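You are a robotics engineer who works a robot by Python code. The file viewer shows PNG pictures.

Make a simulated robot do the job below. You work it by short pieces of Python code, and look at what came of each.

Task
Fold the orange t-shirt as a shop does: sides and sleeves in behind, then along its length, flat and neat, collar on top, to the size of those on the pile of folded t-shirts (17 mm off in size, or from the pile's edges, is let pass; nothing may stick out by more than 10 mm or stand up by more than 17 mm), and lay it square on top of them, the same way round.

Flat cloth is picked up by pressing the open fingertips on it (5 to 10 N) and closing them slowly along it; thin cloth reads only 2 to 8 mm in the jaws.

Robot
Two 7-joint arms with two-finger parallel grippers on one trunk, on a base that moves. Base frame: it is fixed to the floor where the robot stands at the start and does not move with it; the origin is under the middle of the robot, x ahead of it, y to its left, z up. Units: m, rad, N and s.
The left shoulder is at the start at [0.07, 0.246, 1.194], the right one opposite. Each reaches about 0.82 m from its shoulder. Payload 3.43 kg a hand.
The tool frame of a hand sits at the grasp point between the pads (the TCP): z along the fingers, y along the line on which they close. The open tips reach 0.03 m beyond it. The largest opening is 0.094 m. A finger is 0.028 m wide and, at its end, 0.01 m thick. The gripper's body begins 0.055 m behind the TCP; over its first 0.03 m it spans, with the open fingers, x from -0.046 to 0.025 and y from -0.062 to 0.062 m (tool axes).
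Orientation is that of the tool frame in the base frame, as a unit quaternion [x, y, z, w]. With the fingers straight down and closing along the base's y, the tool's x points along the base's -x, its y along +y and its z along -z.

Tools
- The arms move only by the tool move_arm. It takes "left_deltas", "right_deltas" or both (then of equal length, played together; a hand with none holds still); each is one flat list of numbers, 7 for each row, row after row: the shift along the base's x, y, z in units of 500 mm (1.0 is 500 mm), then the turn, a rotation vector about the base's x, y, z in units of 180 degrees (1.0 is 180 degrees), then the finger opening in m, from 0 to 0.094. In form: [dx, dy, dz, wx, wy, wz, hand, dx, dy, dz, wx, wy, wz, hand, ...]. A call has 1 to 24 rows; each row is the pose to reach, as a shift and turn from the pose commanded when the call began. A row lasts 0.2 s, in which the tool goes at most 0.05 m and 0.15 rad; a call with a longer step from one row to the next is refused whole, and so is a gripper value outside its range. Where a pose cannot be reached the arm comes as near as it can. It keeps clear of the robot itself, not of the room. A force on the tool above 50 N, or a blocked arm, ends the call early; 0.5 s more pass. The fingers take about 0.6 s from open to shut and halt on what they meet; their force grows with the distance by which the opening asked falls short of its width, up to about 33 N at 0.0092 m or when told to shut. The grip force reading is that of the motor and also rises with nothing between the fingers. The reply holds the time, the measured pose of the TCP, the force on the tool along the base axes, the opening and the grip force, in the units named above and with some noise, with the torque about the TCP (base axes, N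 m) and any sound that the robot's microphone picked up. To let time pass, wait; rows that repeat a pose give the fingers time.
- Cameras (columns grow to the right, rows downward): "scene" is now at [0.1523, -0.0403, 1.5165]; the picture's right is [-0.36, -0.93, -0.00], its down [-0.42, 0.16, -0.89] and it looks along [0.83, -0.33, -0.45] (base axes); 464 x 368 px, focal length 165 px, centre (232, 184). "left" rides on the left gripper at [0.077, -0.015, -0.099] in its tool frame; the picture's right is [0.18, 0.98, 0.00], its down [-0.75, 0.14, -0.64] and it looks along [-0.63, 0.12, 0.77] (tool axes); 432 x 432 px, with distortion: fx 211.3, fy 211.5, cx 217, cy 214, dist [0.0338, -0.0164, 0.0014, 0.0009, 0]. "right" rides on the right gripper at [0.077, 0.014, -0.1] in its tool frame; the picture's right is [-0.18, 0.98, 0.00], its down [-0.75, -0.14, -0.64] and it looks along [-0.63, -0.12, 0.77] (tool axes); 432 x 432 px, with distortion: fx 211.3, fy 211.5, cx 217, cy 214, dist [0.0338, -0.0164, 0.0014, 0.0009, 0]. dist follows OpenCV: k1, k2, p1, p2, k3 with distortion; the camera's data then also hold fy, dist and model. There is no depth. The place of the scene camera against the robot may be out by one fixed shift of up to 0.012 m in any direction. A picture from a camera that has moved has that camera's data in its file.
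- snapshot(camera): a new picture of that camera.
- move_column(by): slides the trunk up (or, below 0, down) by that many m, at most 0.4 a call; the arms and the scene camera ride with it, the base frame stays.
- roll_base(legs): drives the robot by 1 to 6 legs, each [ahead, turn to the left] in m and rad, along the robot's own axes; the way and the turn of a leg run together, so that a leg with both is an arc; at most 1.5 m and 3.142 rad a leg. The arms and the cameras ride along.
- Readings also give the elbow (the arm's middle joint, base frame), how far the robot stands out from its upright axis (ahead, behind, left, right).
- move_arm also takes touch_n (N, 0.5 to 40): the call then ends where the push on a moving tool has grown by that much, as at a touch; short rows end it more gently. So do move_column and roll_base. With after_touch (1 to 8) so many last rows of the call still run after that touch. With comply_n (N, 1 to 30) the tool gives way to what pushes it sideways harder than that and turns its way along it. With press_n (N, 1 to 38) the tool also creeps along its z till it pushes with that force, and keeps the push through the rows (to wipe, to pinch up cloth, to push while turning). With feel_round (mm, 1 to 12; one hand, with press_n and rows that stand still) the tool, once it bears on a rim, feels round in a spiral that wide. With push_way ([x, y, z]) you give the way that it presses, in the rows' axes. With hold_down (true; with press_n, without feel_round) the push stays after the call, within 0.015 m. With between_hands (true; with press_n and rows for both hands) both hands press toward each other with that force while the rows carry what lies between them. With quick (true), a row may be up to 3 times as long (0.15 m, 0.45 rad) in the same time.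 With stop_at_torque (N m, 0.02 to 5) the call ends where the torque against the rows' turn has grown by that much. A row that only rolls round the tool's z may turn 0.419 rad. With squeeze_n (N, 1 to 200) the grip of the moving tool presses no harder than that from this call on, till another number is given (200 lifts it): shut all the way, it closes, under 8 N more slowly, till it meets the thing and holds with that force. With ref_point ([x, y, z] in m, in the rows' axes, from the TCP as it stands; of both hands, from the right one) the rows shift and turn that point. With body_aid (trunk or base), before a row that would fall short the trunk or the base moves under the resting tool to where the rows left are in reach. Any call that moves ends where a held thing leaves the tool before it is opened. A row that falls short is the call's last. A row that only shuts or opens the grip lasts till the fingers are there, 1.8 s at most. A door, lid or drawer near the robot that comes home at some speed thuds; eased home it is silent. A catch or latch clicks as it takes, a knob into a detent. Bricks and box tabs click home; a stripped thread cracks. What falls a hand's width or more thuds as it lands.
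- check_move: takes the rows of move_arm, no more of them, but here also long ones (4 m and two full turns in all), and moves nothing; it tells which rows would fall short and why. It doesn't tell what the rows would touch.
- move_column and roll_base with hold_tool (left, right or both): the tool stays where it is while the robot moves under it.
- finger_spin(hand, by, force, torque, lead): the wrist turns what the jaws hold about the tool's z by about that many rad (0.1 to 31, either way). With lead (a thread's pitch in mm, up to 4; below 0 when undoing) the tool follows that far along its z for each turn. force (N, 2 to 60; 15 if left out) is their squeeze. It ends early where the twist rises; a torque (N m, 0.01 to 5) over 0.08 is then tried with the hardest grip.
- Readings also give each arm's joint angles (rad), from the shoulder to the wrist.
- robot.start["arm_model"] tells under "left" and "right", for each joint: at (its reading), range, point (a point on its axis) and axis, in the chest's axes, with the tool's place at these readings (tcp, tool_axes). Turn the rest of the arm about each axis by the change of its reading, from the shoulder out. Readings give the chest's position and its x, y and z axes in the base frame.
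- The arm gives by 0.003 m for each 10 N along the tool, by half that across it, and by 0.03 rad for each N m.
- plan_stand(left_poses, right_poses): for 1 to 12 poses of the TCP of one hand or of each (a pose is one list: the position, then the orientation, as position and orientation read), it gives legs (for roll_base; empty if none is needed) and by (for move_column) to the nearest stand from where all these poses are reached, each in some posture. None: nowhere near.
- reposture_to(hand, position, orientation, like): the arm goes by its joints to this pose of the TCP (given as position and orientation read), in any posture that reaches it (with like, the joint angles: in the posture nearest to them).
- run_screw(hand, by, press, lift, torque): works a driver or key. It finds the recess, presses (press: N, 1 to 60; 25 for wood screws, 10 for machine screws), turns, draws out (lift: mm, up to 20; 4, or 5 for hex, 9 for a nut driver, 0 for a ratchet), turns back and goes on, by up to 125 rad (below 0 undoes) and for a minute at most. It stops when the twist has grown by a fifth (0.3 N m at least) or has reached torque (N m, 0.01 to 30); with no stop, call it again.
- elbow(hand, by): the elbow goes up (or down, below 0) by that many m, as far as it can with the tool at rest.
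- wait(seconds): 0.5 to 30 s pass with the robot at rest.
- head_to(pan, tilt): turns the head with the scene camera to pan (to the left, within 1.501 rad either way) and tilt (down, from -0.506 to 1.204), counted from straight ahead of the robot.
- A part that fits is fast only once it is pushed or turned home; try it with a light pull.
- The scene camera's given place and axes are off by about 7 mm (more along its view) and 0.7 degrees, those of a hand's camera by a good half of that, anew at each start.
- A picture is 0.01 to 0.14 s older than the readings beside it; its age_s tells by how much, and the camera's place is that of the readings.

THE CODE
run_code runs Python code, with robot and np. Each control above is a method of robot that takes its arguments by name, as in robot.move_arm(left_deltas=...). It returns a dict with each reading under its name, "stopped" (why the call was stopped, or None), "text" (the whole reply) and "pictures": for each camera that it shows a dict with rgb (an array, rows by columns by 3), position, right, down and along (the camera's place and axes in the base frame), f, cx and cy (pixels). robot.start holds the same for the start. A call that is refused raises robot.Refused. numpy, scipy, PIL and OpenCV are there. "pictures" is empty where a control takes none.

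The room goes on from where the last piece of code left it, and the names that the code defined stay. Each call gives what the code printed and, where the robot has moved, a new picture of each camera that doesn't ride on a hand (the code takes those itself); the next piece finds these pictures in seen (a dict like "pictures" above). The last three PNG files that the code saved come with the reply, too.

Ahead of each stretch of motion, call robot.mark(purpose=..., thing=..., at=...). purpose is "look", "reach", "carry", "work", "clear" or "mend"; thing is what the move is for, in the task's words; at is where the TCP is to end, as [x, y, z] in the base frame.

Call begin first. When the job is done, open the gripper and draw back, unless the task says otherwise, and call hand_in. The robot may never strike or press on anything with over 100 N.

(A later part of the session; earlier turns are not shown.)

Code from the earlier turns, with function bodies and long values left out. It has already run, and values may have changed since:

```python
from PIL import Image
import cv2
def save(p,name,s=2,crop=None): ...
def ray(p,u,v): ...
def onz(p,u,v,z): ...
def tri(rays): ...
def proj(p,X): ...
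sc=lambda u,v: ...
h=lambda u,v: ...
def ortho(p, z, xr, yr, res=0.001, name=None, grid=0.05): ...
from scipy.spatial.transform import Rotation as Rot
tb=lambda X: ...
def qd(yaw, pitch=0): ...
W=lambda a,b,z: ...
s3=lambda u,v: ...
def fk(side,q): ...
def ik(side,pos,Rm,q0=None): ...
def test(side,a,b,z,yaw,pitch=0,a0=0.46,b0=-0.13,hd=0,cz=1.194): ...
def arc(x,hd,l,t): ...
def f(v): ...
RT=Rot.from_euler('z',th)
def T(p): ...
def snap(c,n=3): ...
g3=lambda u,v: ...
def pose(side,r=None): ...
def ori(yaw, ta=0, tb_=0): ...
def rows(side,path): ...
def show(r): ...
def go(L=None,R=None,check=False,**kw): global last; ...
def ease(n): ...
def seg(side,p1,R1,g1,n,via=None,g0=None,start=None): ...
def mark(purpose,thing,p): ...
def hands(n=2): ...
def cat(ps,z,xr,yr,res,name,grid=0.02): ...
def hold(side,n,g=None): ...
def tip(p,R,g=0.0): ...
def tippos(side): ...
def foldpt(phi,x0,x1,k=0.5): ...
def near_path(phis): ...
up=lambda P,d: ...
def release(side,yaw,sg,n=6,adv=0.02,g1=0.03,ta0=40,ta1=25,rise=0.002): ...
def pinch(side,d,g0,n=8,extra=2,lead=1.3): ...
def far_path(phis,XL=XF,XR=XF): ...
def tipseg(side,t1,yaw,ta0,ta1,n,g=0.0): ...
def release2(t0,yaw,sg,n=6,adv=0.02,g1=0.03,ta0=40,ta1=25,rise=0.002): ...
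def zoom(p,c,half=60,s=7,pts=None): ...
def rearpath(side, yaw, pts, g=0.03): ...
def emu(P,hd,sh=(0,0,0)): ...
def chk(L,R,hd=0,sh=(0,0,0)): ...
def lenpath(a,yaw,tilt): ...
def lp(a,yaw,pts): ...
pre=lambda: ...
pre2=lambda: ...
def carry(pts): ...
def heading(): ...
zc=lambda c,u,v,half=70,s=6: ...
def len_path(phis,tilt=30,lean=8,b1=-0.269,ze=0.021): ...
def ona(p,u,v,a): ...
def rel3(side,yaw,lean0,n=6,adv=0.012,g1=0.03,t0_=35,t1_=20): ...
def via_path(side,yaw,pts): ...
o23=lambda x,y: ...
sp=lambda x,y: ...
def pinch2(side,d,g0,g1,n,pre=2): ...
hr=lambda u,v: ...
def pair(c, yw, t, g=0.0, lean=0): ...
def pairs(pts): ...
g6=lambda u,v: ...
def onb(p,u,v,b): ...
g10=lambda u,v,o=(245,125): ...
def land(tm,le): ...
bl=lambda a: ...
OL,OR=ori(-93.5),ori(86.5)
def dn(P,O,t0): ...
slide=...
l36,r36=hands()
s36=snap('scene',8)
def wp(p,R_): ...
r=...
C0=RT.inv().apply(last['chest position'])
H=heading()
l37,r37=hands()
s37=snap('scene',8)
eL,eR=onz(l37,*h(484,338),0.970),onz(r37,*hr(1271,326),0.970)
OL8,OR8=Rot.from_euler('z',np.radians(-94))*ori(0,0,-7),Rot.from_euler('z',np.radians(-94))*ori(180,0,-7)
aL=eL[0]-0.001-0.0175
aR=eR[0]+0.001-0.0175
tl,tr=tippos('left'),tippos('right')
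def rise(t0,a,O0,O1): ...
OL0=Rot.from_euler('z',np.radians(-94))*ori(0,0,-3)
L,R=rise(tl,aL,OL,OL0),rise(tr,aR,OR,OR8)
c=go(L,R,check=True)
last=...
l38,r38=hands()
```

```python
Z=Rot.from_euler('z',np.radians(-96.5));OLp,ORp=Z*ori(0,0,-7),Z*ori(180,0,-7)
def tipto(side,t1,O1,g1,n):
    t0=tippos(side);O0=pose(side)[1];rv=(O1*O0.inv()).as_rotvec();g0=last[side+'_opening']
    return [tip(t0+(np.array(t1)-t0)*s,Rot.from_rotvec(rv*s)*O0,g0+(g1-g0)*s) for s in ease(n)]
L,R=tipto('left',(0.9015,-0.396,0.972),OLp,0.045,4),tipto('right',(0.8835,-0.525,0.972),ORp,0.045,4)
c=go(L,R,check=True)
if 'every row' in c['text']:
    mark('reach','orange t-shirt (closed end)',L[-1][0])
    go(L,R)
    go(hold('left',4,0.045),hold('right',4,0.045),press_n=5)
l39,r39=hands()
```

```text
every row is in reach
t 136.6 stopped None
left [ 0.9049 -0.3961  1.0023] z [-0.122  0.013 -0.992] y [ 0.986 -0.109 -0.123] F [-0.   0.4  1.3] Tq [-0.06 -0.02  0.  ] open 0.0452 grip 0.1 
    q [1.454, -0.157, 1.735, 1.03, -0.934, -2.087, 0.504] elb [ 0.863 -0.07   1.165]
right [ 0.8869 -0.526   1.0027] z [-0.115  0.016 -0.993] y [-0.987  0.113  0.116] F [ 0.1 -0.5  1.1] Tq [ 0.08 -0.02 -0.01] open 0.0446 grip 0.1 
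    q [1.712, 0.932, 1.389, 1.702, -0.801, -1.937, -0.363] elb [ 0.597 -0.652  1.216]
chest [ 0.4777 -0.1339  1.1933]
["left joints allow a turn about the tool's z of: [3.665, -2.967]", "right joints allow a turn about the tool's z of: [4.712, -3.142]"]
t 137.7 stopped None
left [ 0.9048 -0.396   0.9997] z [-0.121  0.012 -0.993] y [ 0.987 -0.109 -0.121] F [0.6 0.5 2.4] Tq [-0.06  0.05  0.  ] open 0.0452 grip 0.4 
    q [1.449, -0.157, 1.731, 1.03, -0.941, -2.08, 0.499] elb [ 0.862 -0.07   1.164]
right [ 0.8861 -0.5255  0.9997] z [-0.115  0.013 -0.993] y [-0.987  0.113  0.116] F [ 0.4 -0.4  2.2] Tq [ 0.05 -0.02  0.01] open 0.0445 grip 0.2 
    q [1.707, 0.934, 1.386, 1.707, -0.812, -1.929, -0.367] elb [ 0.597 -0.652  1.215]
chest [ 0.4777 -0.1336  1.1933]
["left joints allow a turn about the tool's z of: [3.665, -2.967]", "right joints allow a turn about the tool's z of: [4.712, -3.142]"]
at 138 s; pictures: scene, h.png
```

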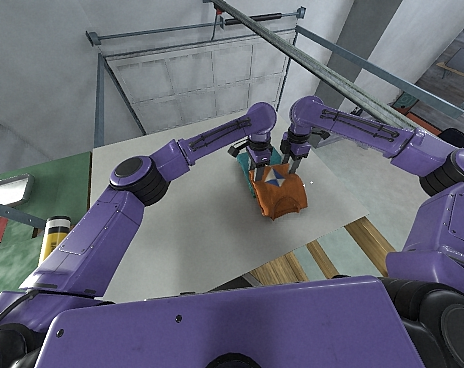

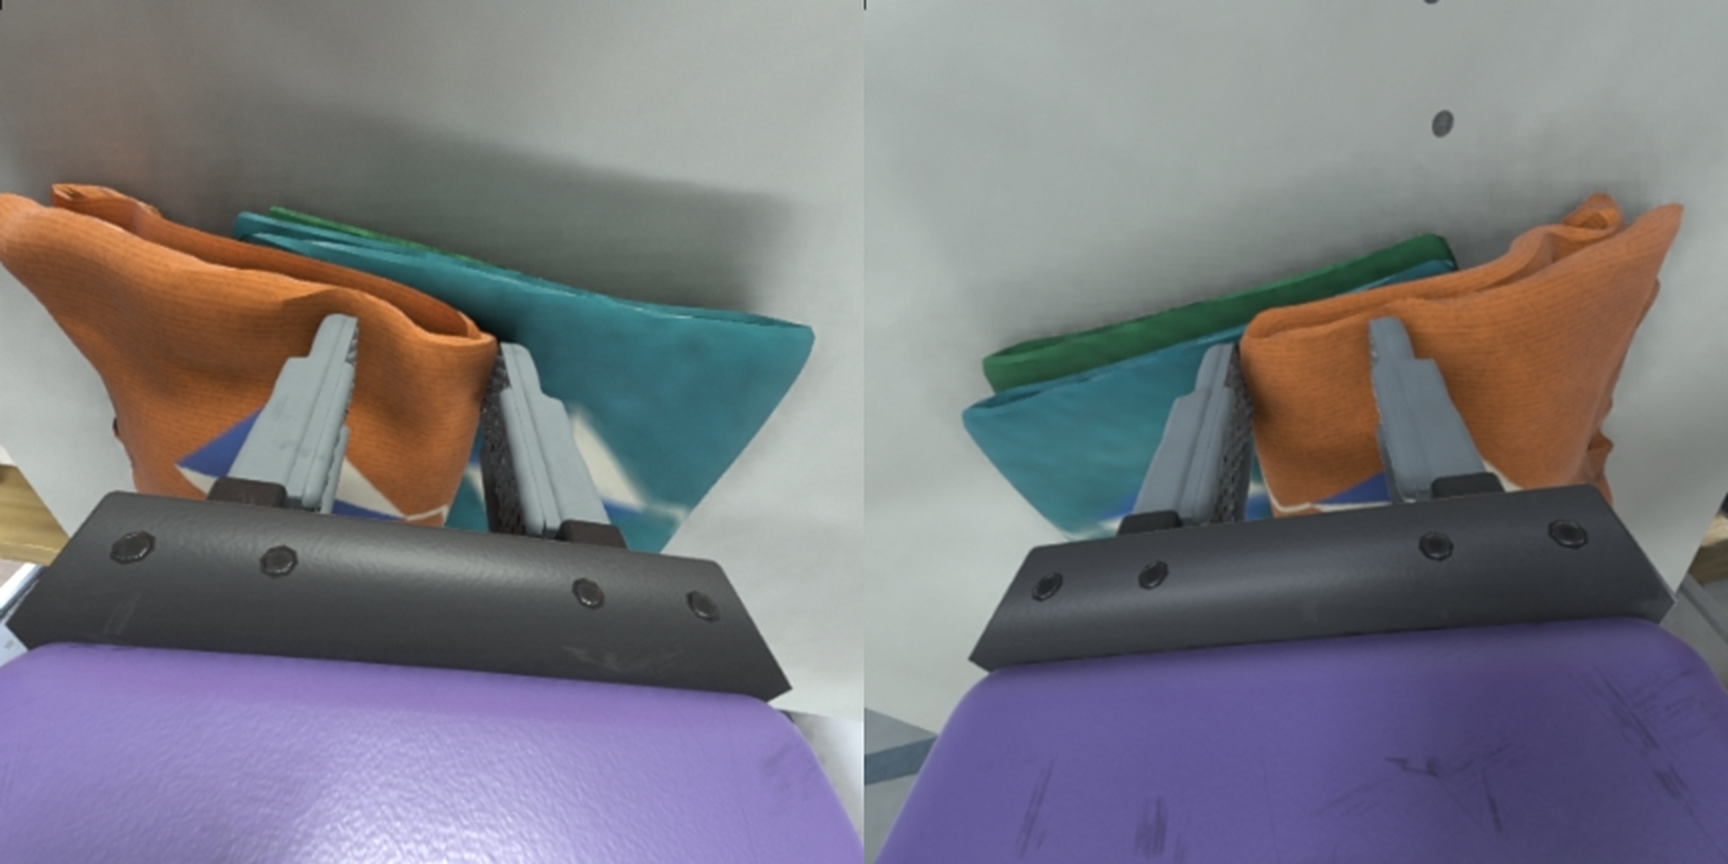

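```python
nf=[tippos(s)[0]-0.0225 for s in('left','right')];print('near faces',nf)
mark('work','orange t-shirt (pinch the closed end)',(0.888,-0.394,1.0))
d=(-0.0165,0.0018,0.0)
go(pinch2('left',d,0.045,0.011,8,3),pinch2('right',d,0.045,0.011,8,3),press_n=6,squeeze_n=12)
l40,r40=hands()
Image.fromarray(np.hstack([zoom(l40,(216,170),60,7),zoom(r40,(216,170),60,7)])).save('z.png')
```

```text
near faces [np.float64(0.8787221946280502), np.float64(0.8601445647053)]
t 142.6 stopped None
left [ 0.8881 -0.3946  0.9997] z [-0.121  0.012 -0.993] y [ 0.986 -0.111 -0.121] F [ 1.2 -1.2  5.6] Tq [-0.19 -0.07  0.01] open 0.0127 grip 8.9 
    q [1.461, -0.136, 1.702, 1.105, -0.922, -2.053, 0.541] elb [ 0.866 -0.065  1.166]
right [ 0.8702 -0.5227  0.9988] z [-0.116  0.011 -0.993] y [-0.987  0.111  0.117] F [ 2.5 -0.6  6.3] Tq [ 0.05 -0.02 -0.01] open 0.0131 grip 10.2 
    q [1.726, 0.979, 1.367, 1.78, -0.819, -1.918, -0.347] elb [ 0.586 -0.658  1.216]
chest [ 0.4776 -0.1333  1.1933]
["left joints allow a turn about the tool's z of: [3.84, -2.967]", "right joints allow a turn about the tool's z of: [4.712, -3.142]"]
at 145 s; pictures: scene, h.png, z.png
```

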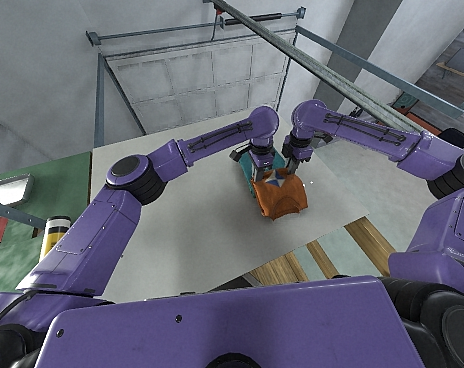

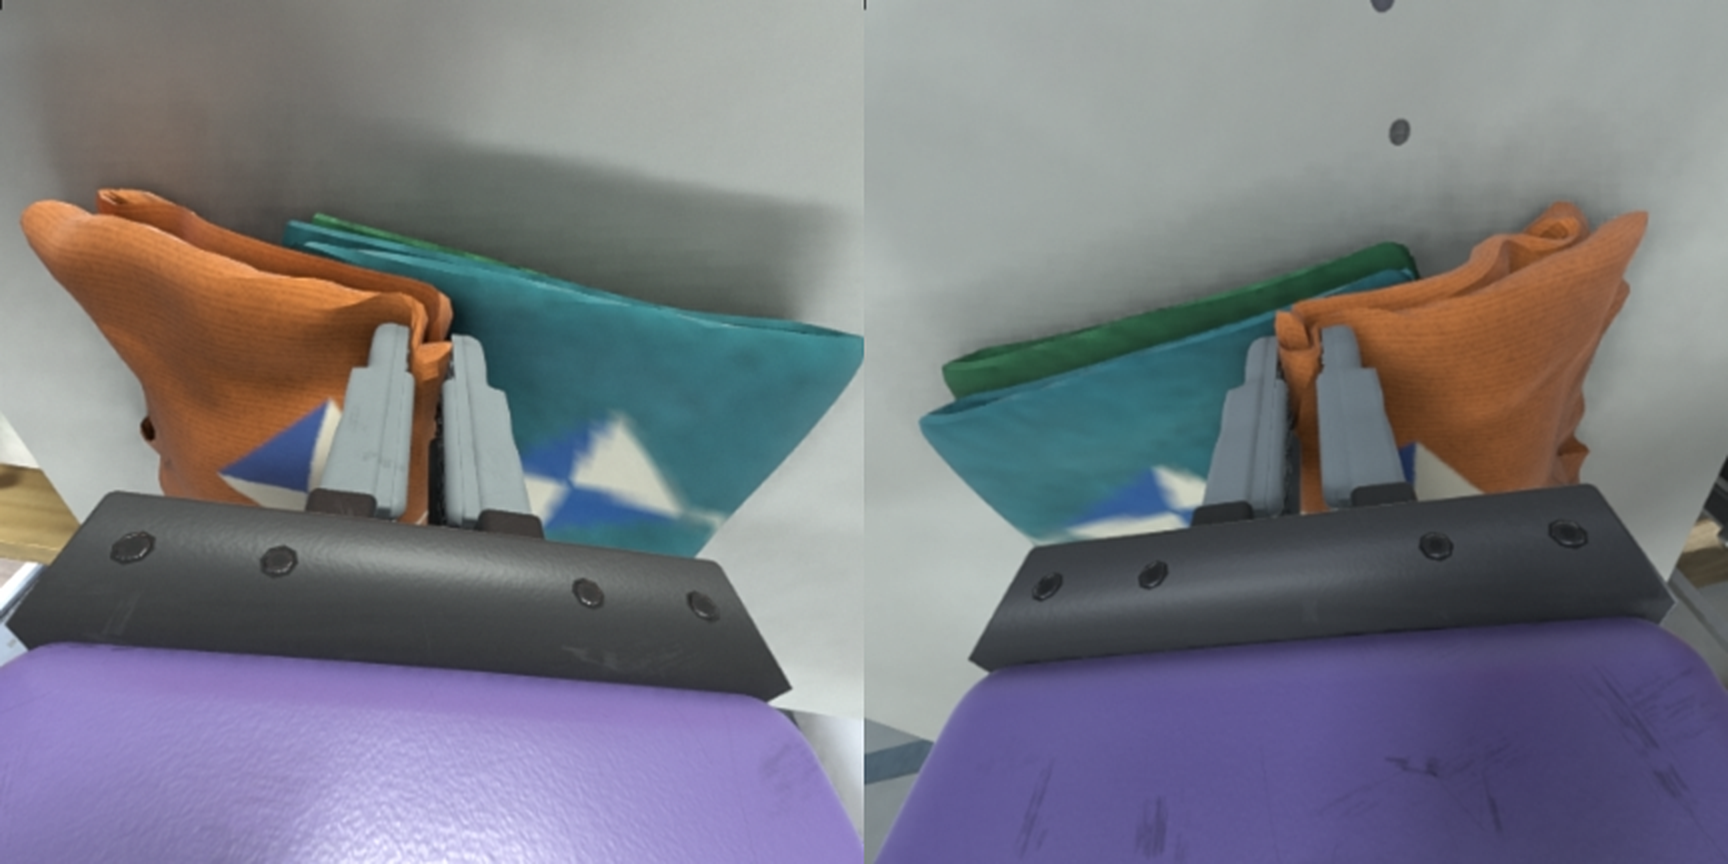

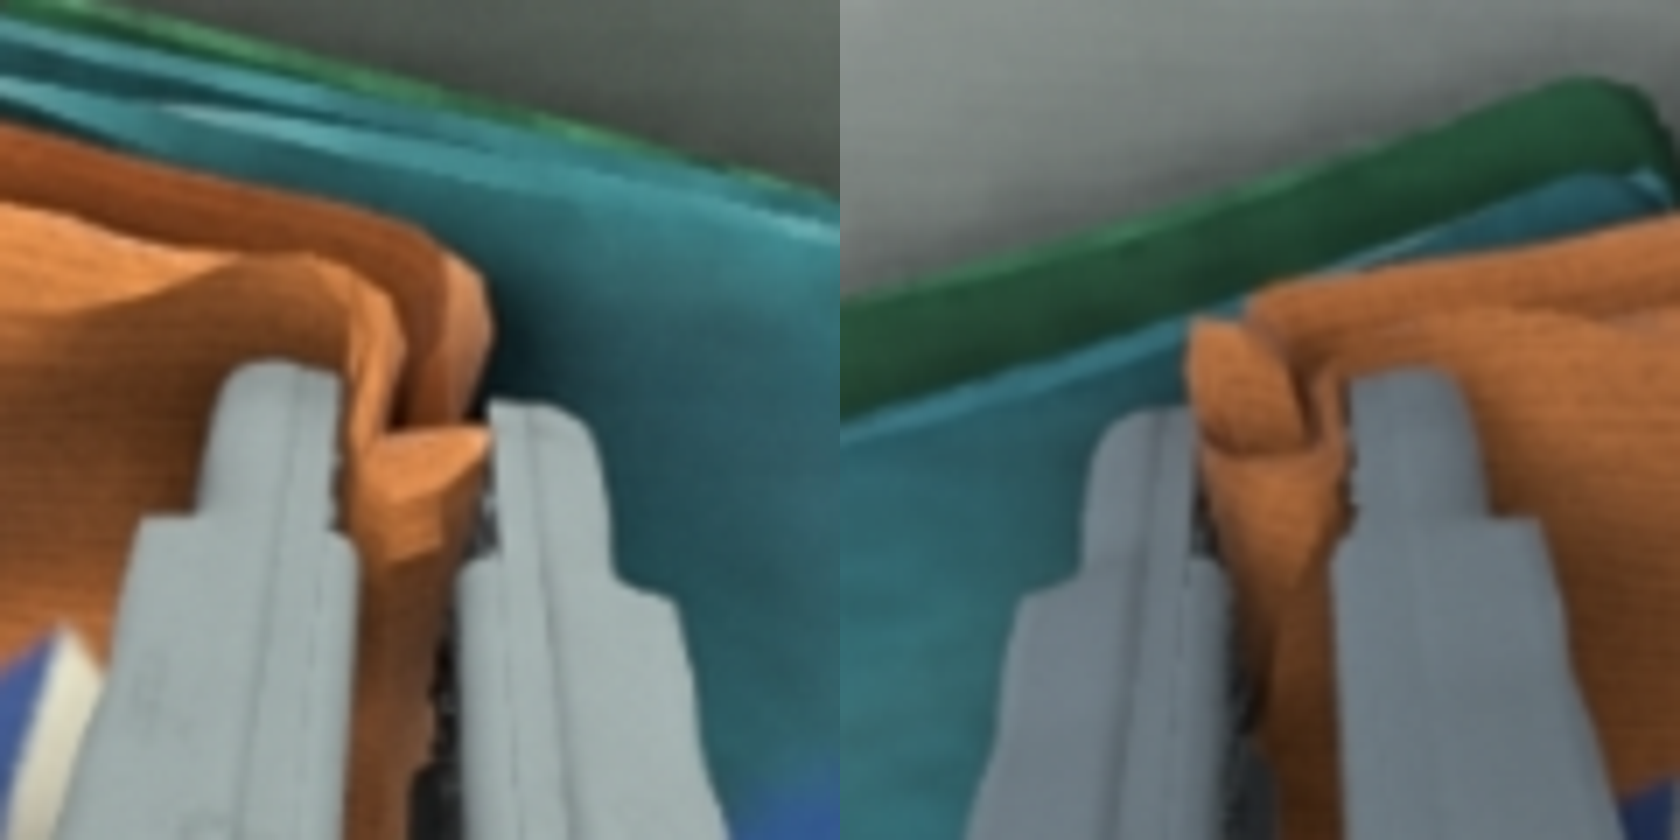

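```python
tl,tr=tippos('left'),tippos('right')
def drag(t0,d,yaw0,n=12):
    out=[]
    for i,s in enumerate(np.r_[0,0.02,ease(n)]):
        z=t0[2]+0.011*min(1,(i+1)/2.5)
        out.append(tip((t0[0]+d[0]*s,t0[1]+d[1]*s,z),Rot.from_euler('z',np.radians(-96.5+3.2*s))*ori(yaw0,0,-7+5*s),0.0))
    return out
L,R=drag(tl,(0.092,0.004),0),drag(tr,(0.100,0.003),180)
c=go(L,R,check=True)
if 'every row' in c['text']:
    mark('carry','orange t-shirt (draw it square onto the pile)',L[-1][0])
    go(L,R)
l41,r41=hands();s41=snap('scene',8);save(s41,'s.png',10,(228,130,328,220))
ortho(s41,0.972,(0.74,1.06),(-0.58,-0.32),0.0004,'p.png',0.02);
```

```text
every row is in reach
t 148.7 stopped None
left [ 0.977  -0.3903  1.0083] z [-0.035  0.007 -0.999] y [ 0.998 -0.056 -0.035] F [-0.7 -0.7  0.2] Tq [-0.07 -0.04 -0.02] open 0.0112 grip 9.9 
    q [1.508, -0.199, 1.714, 0.789, -1.014, -2.032, 0.325] elb [ 0.857 -0.081  1.181]
right [ 0.967  -0.5202  1.0074] z [-0.044  0.001 -0.999] y [-0.997  0.059  0.044] F [-0.7  1.5  0.1] Tq [-0.08 -0.06 -0.03] open 0.011 grip 10.3 
    q [1.679, 0.703, 1.422, 1.386, -0.857, -1.881, -0.531] elb [ 0.654 -0.616  1.215]
chest [ 0.4779 -0.1338  1.1938]
["left joints allow a turn about the tool's z of: [3.316, -2.967]", "right joints allow a turn about the tool's z of: [4.712, -2.967]"]
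at 151 s; pictures: scene, h.png, s.png, p.png
```

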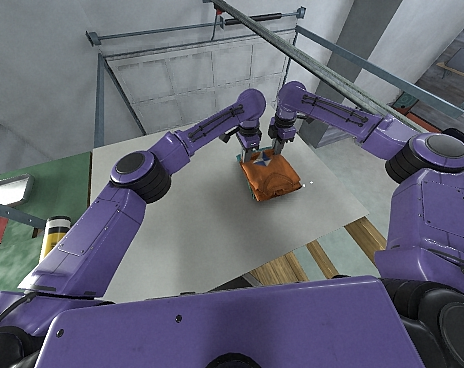

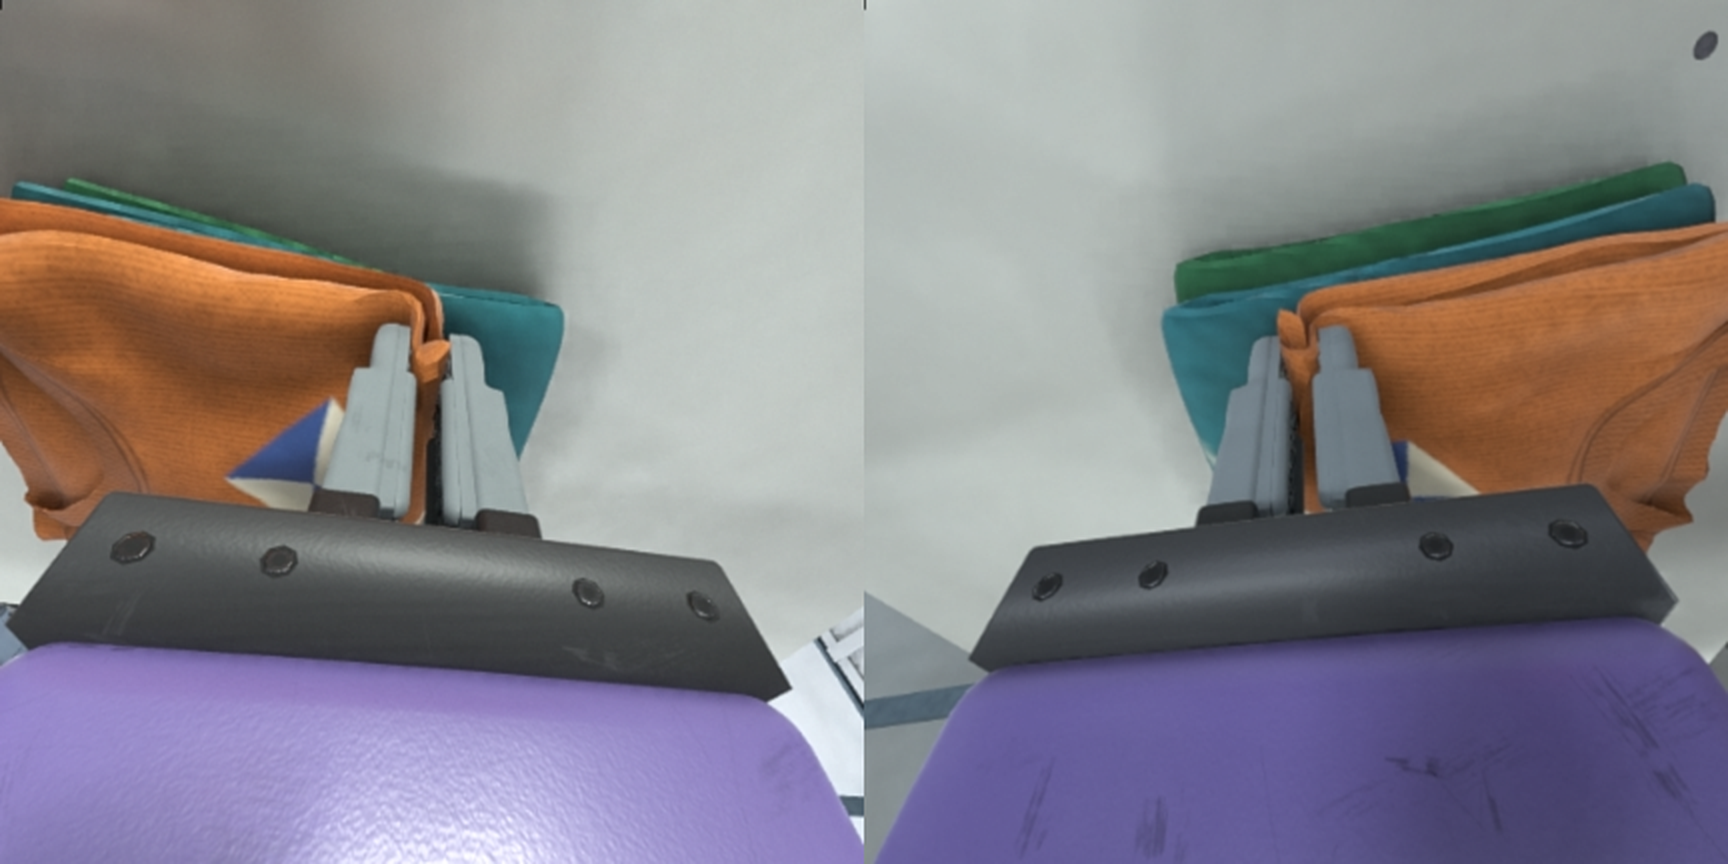

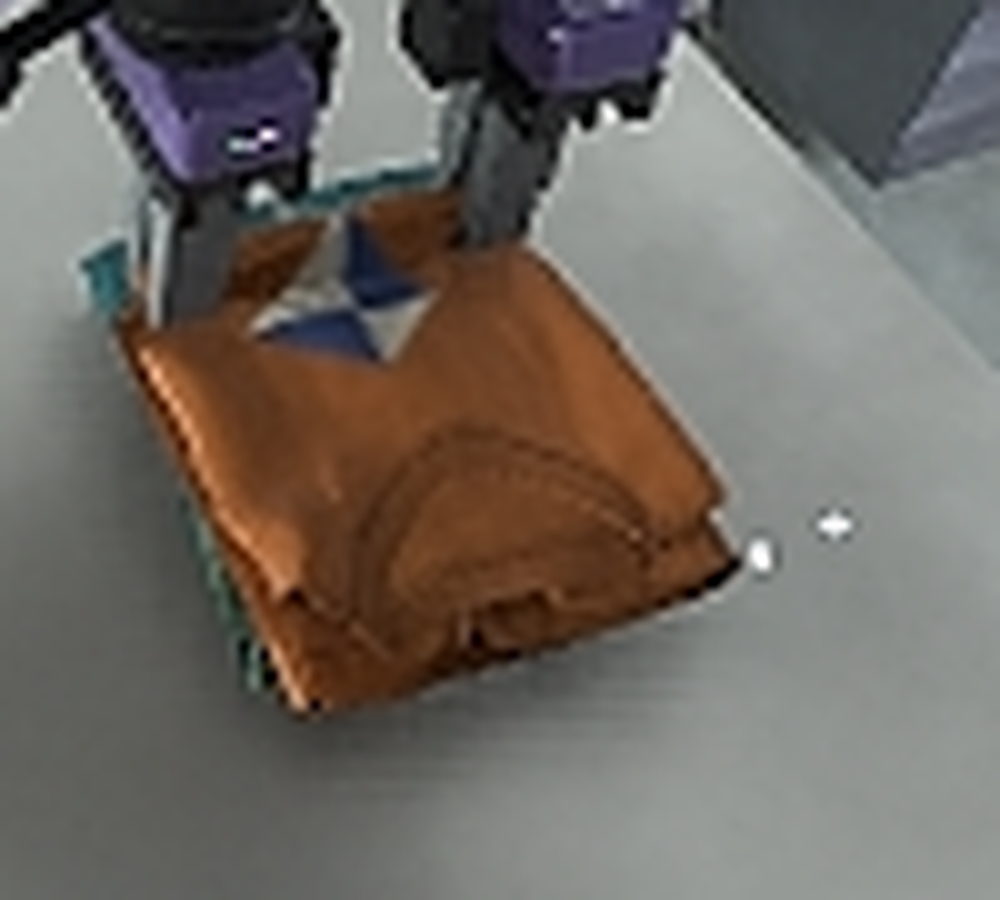

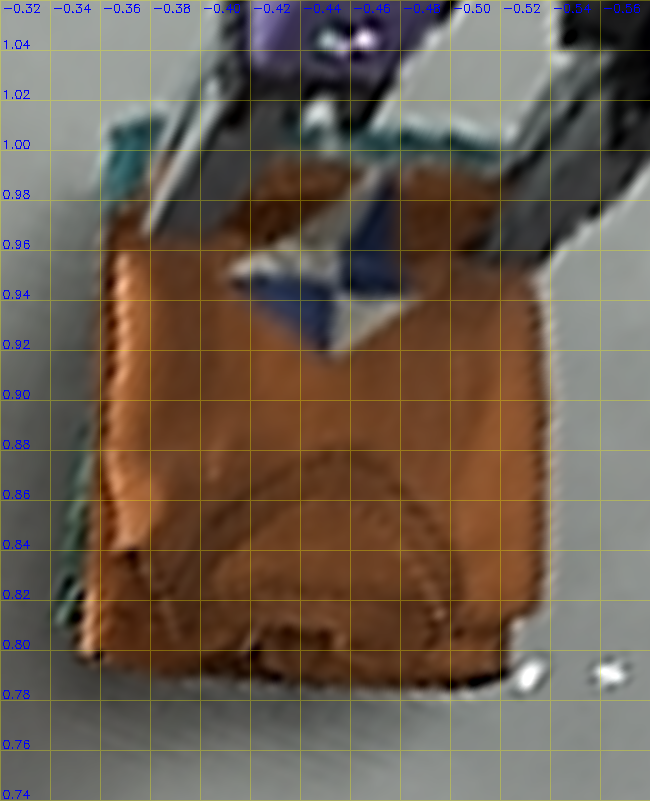

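```python
def fin(side,yaw0,da):
    t0=tippos(side);O=lambda t:Rot.from_euler('z',np.radians(-93))*ori(yaw0,0,t);out=[]
    for u,z in [(0.4,0.979),(0.85,0.978),(1,0.975),(1,0.9725)]: out.append(tip((t0[0]+da*u,t0[1]-0.001*u,z),O(-2),0.0))
    for g in (0.018,0.026,0.034,0.040): out.append(tip((t0[0]+da+(g-0.011)/2,t0[1]-0.001,0.9735),O(0),g))
    return out
L,R=fin('left',0,0.0115),fin('right',180,0.0135)
c=go(L,R,check=True)
if 'every row' in c['text']:
    mark('carry','orange t-shirt (set it down square on the pile)',L[-1][0])
    go(L,R)
l42,r42=hands();s42=snap('scene',8);save(s42,'s.png',10,(228,130,328,220))
```

```text
every row is in reach
t 153.0 stopped None
left [ 1.0019 -0.3907  1.0037] z [-0.005 -0.004 -1.   ] y [ 0.998 -0.057 -0.005] F [-0.8  0.2  0.4] Tq [-0.05 -0.07  0.01] open 0.0397 grip 0.1 
    q [1.517, -0.243, 1.702, 0.653, -1.063, -1.974, 0.204] elb [ 0.85  -0.092  1.183]
right [ 0.9937 -0.5212  1.0036] z [ 0.002 -0.001 -1.   ] y [-0.999  0.054 -0.002] F [-1.3  0.8 -0.5] Tq [-0.12 -0.08 -0.01] open 0.0403 grip 0.7 
    q [1.66, 0.639, 1.429, 1.279, -0.904, -1.82, -0.606] elb [ 0.669 -0.605  1.212]
chest [ 0.4777 -0.1337  1.1938]
["left joints allow a turn about the tool's z of: [3.142, -2.967]", "right joints allow a turn about the tool's z of: [4.712, -2.618]"]
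at 153 s; pictures: scene, h.png, s.png
```

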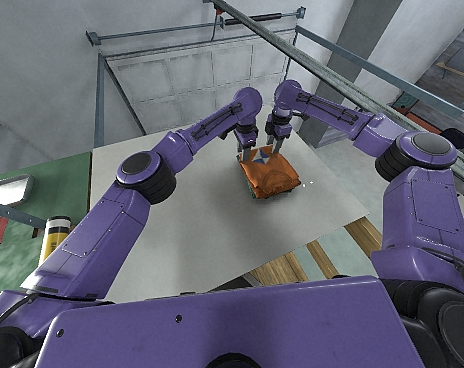

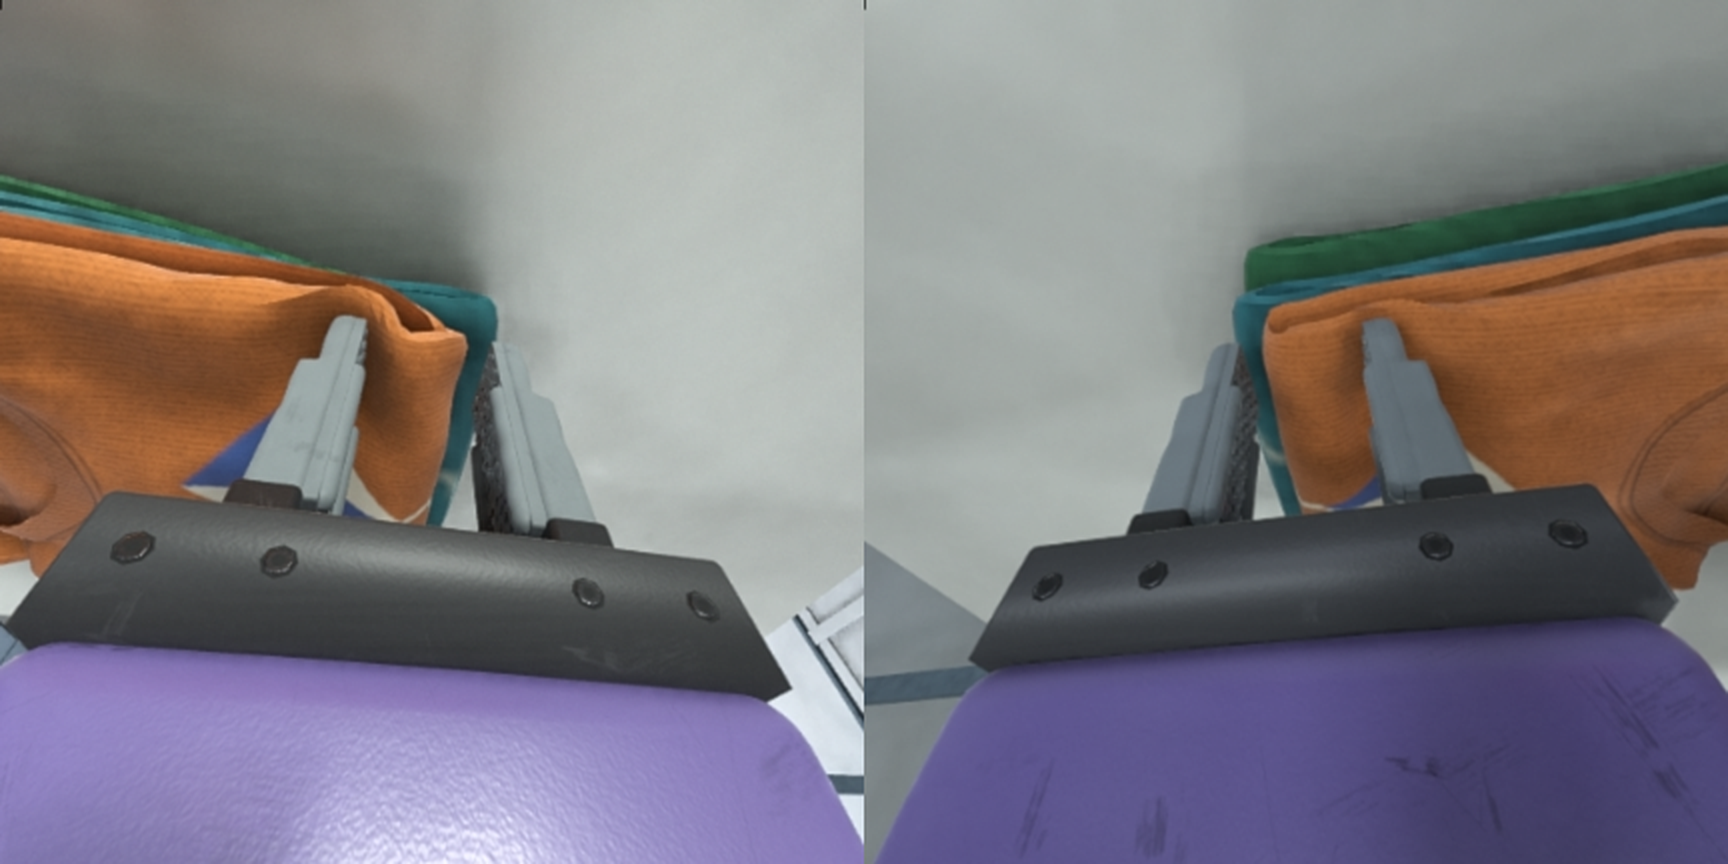

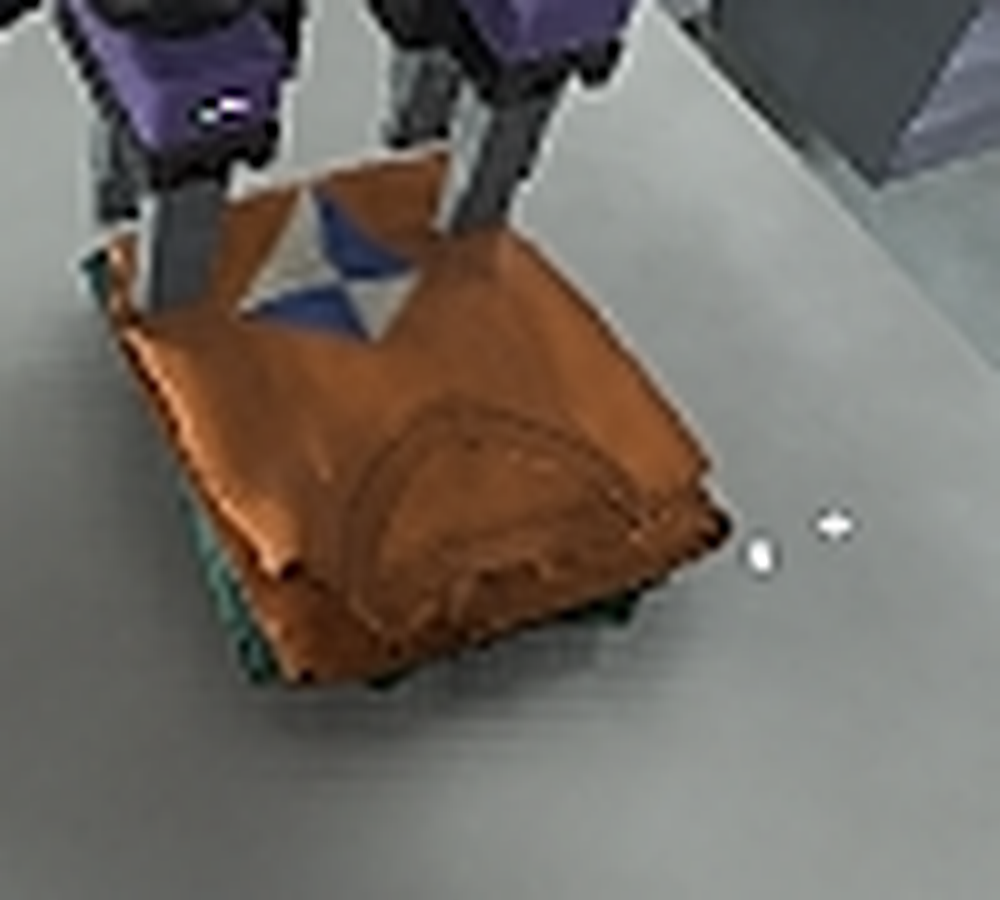

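```python
OL,OR=ori(-93),ori(87)
def P2(side,O,pts):
    t0=tippos(side);return [tip((t0[0]+da,t0[1]-0.045*da,z),O,g) for da,z,g in pts]
pp=[(0,0.985,0.04),(-0.003,1.005,0.04),(-0.018,1.025,0.034),(-0.045,1.036,0.026),(-0.072,1.039,0.018),(-0.088,1.039,0.014)]
L,R=P2('left',OL,pp),P2('right',OR,pp)
c=go(L,R,check=True)
if 'every row' in c['text']:
    mark('reach','orange t-shirt (shoulders, to smooth them)',(0.85,-0.385,1.005))
    go(L,R)
l43,r43=hands(4);s43=snap('scene',8);save(s43,'s.png',10,(228,130,328,220))
cat([l43,r43],0.978,(0.76,1.06),(-0.58,-0.32),0.0004,'p.png')
```

```text
every row is in reach
t 154.9 stopped None
left [ 0.9137 -0.387   1.0691] z [ 0.006  0.001 -1.   ] y [ 0.999 -0.05   0.006] F [ 0.5  1.  -0.1] Tq [-0.13  0.07  0.  ] open 0.0186 grip 0.1 
    q [1.607, -0.105, 1.728, 1.136, -0.867, -2.14, 0.654] elb [ 0.872 -0.058  1.209]
right [ 0.9062 -0.5173  1.0687] z [ 0.002  0.006 -1.   ] y [-0.999  0.053 -0.002] F [ 0.5 -0.   0. ] Tq [ 0.01  0.08 -0.01] open 0.019 grip 0.1 
    q [1.815, 0.922, 1.445, 1.712, -0.766, -1.972, -0.38] elb [ 0.597 -0.65   1.238]
chest [ 0.4782 -0.1339  1.194 ]
["left joints allow a turn about the tool's z of: [4.014, -2.967]", "right joints allow a turn about the tool's z of: [4.712, -3.142]"]
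at 155 s; pictures: scene, s.png, t.png, p.png
```

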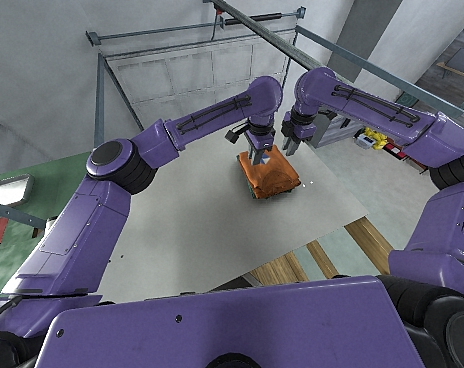

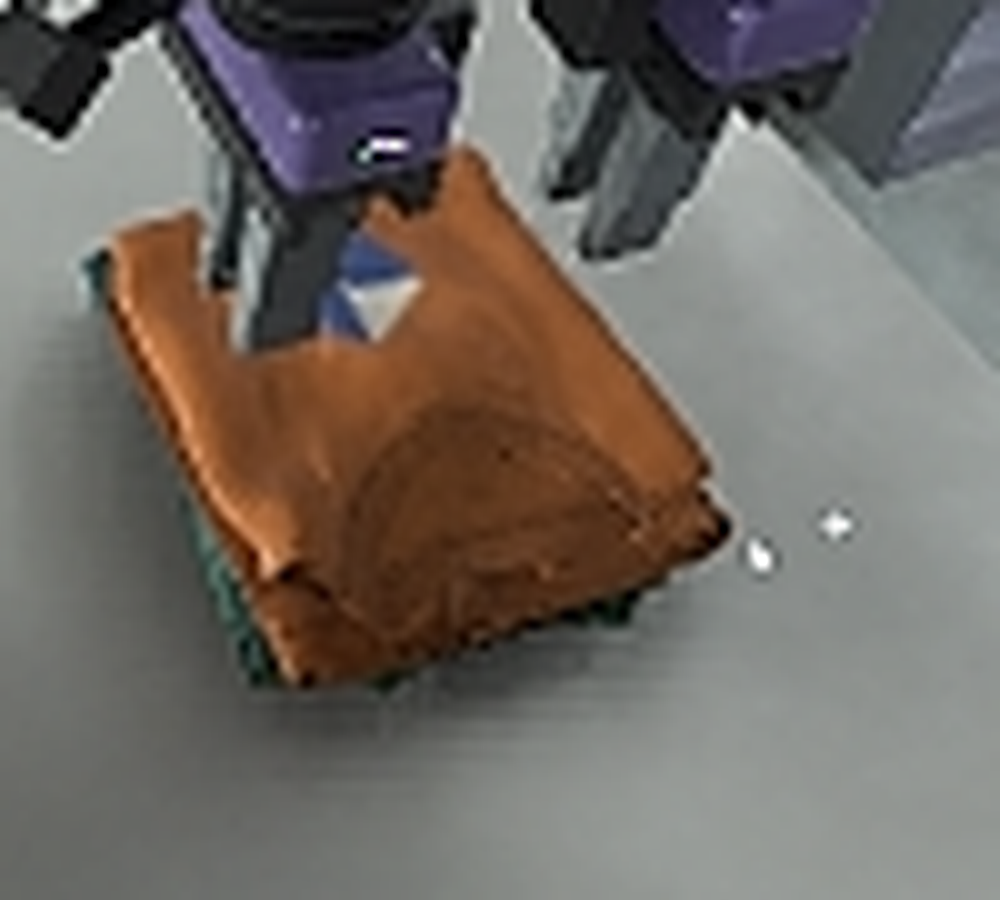

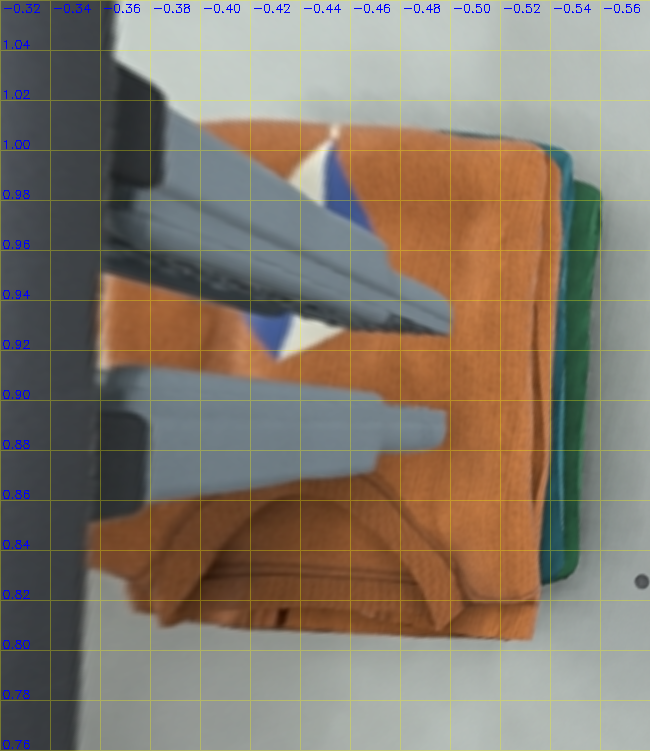

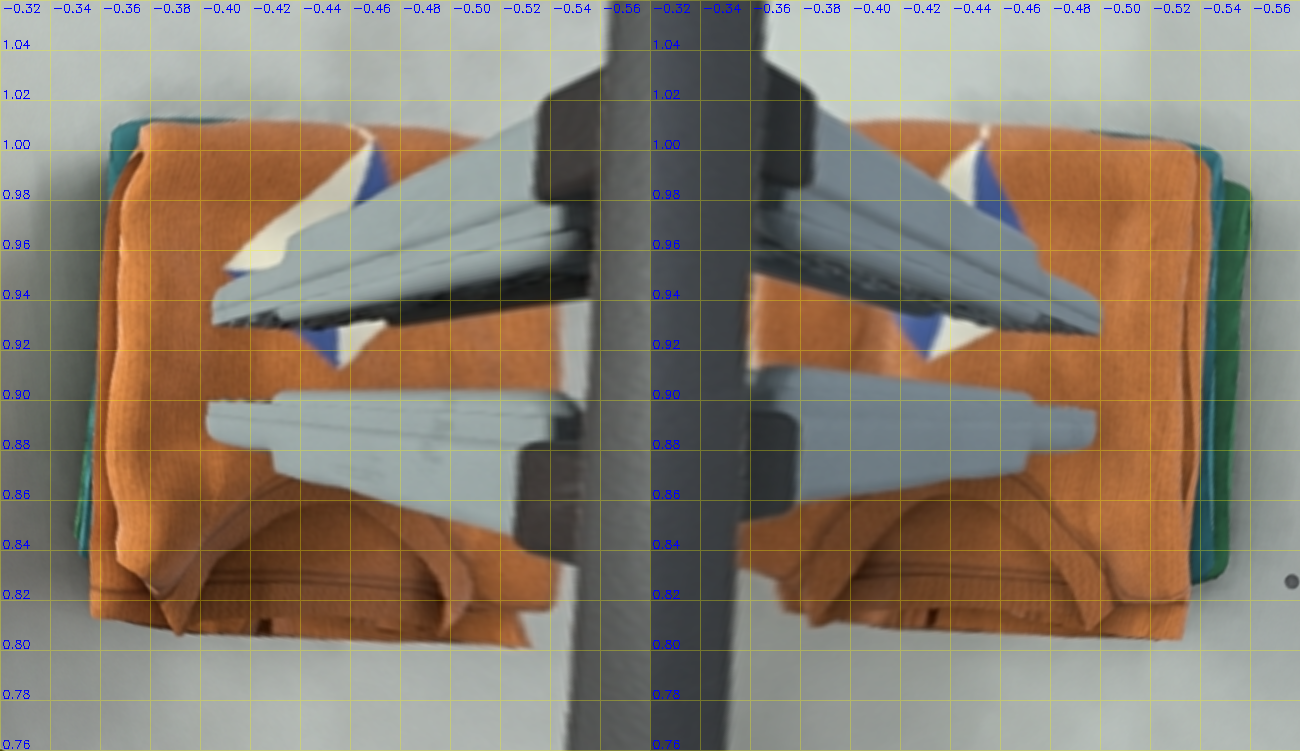

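```python
from scipy.ndimage import gaussian_filter as gf
import matplotlib;matplotlib.use('Agg');import matplotlib.pyplot as plt
def omask(im):
    im=im.astype(float);return (im[...,0]>1.35*im[...,2]+8)&(im[...,0]>im[...,1]*1.15)
def hmap(ps,xr=(0.78,1.04),yr=(-0.56,-0.34),zs=np.arange(0.962,1.012,0.001),res=0.0007,sig=7):
    sc=[]
    for z in zs:
        ims=[ortho(p,z,xr,yr,res) for p in ps];ms=[omask(i)|((i[...,2].astype(int)>i[...,0]+25)&(i[...,2].astype(int)>i[...,1]+20)&(i[...,0]<90)&False) for i in ims]
        fs=[]
        for i,m in zip(ims,ms):
            g=np.log(i[...,:2].astype(float).sum(2)+10);w=gf(m.astype(float),4)+1e-6
            fs.append((gf(g,0.7)-gf(g*m,4)/w)*(gf(m.astype(float),1.5)>0.98))
        num=0;den=0
        for a in range(len(ps)):
            for b in range(a+1,len(ps)):
                m=(fs[a]!=0)&(fs[b]!=0);w=gf(m.astype(float),sig)
                c=gf(fs[a]*fs[b]*m,sig)/np.sqrt(gf(fs[a]**2*m,sig)*gf(fs[b]**2*m,sig)+1e-12)
                num=num+c*w;den=den+w
        sc.append(num/(den+0.25))
    sc=np.array(sc);return zs[sc.argmax(0)],sc.max(0)
def showh(Zm,C,thr=0.4,xr=(0.78,1.04),yr=(-0.56,-0.34)):
    fig,ax=plt.subplots(1,2,figsize=(15,8))
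    im=ax[0].imshow(np.where(C>thr,Zm,np.nan),extent=(yr[1],yr[0],xr[0],xr[1]),cmap='turbo',vmin=0.965,vmax=1.005);plt.colorbar(im);ax[1].imshow(C,extent=(yr[1],yr[0],xr[0],xr[1]));plt.tight_layout();plt.savefig('hm.png',dpi=80);plt.close()
l43,r43=snap('left',10),snap('right',10)
Zm,Cm=hmap([l43,r43]);showh(Zm,Cm,0.35)
Image.fromarray(np.hstack([np.array(Image.fromarray(l43['rgb']).crop((90,90,330,260)).resize((960,680),Image.BICUBIC)),np.array(Image.fromarray(r43['rgb']).crop((100,90,340,260)).resize((960,680),Image.BICUBIC))])).save('z.png')
```

```text
Traceback (most recent call last):
  File "code73", line 3, in <module>
    import matplotlib;matplotlib.use('Agg');import matplotlib.pyplot as plt
    ^^^^^^^^^^^^^^^^^
ModuleNotFoundError: No module named 'matplotlib'
at 155 s; pictures: none, as the robot has not moved
```

```python
from scipy.ndimage import gaussian_filter as gf
def omask(im):
    im=im.astype(float);return (im[...,0]>1.35*im[...,2]+8)&(im[...,0]>im[...,1]*1.15)
XR,YR=(0.78,1.04),(-0.56,-0.34)
def hmap(ps,zs=np.arange(0.962,1.012,0.001),res=0.0007,sig=8):
    sc=[]
    for z in zs:
        ims=[ortho(p,z,XR,YR,res) for p in ps];ms=[omask(i) for i in ims];fs=[]
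        for i,m in zip(ims,ms):
            g=np.log(i[...,:2].astype(float).sum(2)+10);w=gf(m.astype(float),4)+1e-6
            fs.append((gf(g,0.7)-gf(g*m,4)/w)*(gf(m.astype(float),1.5)>0.98))
        num=0;den=0
        for a in range(len(ps)):
            for b in range(a+1,len(ps)):
                m=(fs[a]!=0)&(fs[b]!=0);w=gf(m.astype(float),sig)
                c=gf(fs[a]*fs[b]*m,sig)/np.sqrt(gf(fs[a]**2*m,sig)*gf(fs[b]**2*m,sig)+1e-12)
                num=num+c*w;den=den+w
        sc.append(num/(den+0.25))
    sc=np.array(sc);return zs[sc.argmax(0)],sc.max(0)
def showh(Zm,C,thr,bg):
    col=cv2.applyColorMap(np.clip((Zm-0.965)/0.04*255,0,255).astype(np.uint8),cv2.COLORMAP_TURBO)[...,::-1]
    im=np.where((C>thr)[...,None],col,bg//2);im=cv2.resize(im,None,fx=2.6,fy=2.6,interpolation=cv2.INTER_NEAREST)
    for i in range(10,Zm.shape[0],20):
        for j in range(10,Zm.shape[1],20):
            if C[i,j]>thr: cv2.putText(im,'%d'%round((Zm[i,j]-0.962)*1000),(int(j*2.6)-10,int(i*2.6)+5),0,0.5,(0,0,0),2)
    Image.fromarray(im).save('hm.png')
l43,r43=snap('left',10),snap('right',10)
Zm,Cm=hmap([l43,r43]);showh(Zm,Cm,0.33,ortho(l43,0.985,XR,YR,0.0007))
Image.fromarray(np.hstack([np.array(Image.fromarray(l43['rgb']).crop((90,90,330,270)).resize((960,720),Image.BICUBIC)),np.array(Image.fromarray(r43['rgb']).crop((100,90,340,270)).resize((960,720),Image.BICUBIC))])).save('z.png')
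```

```text
at 155 s; pictures: hm.png, z.png
```

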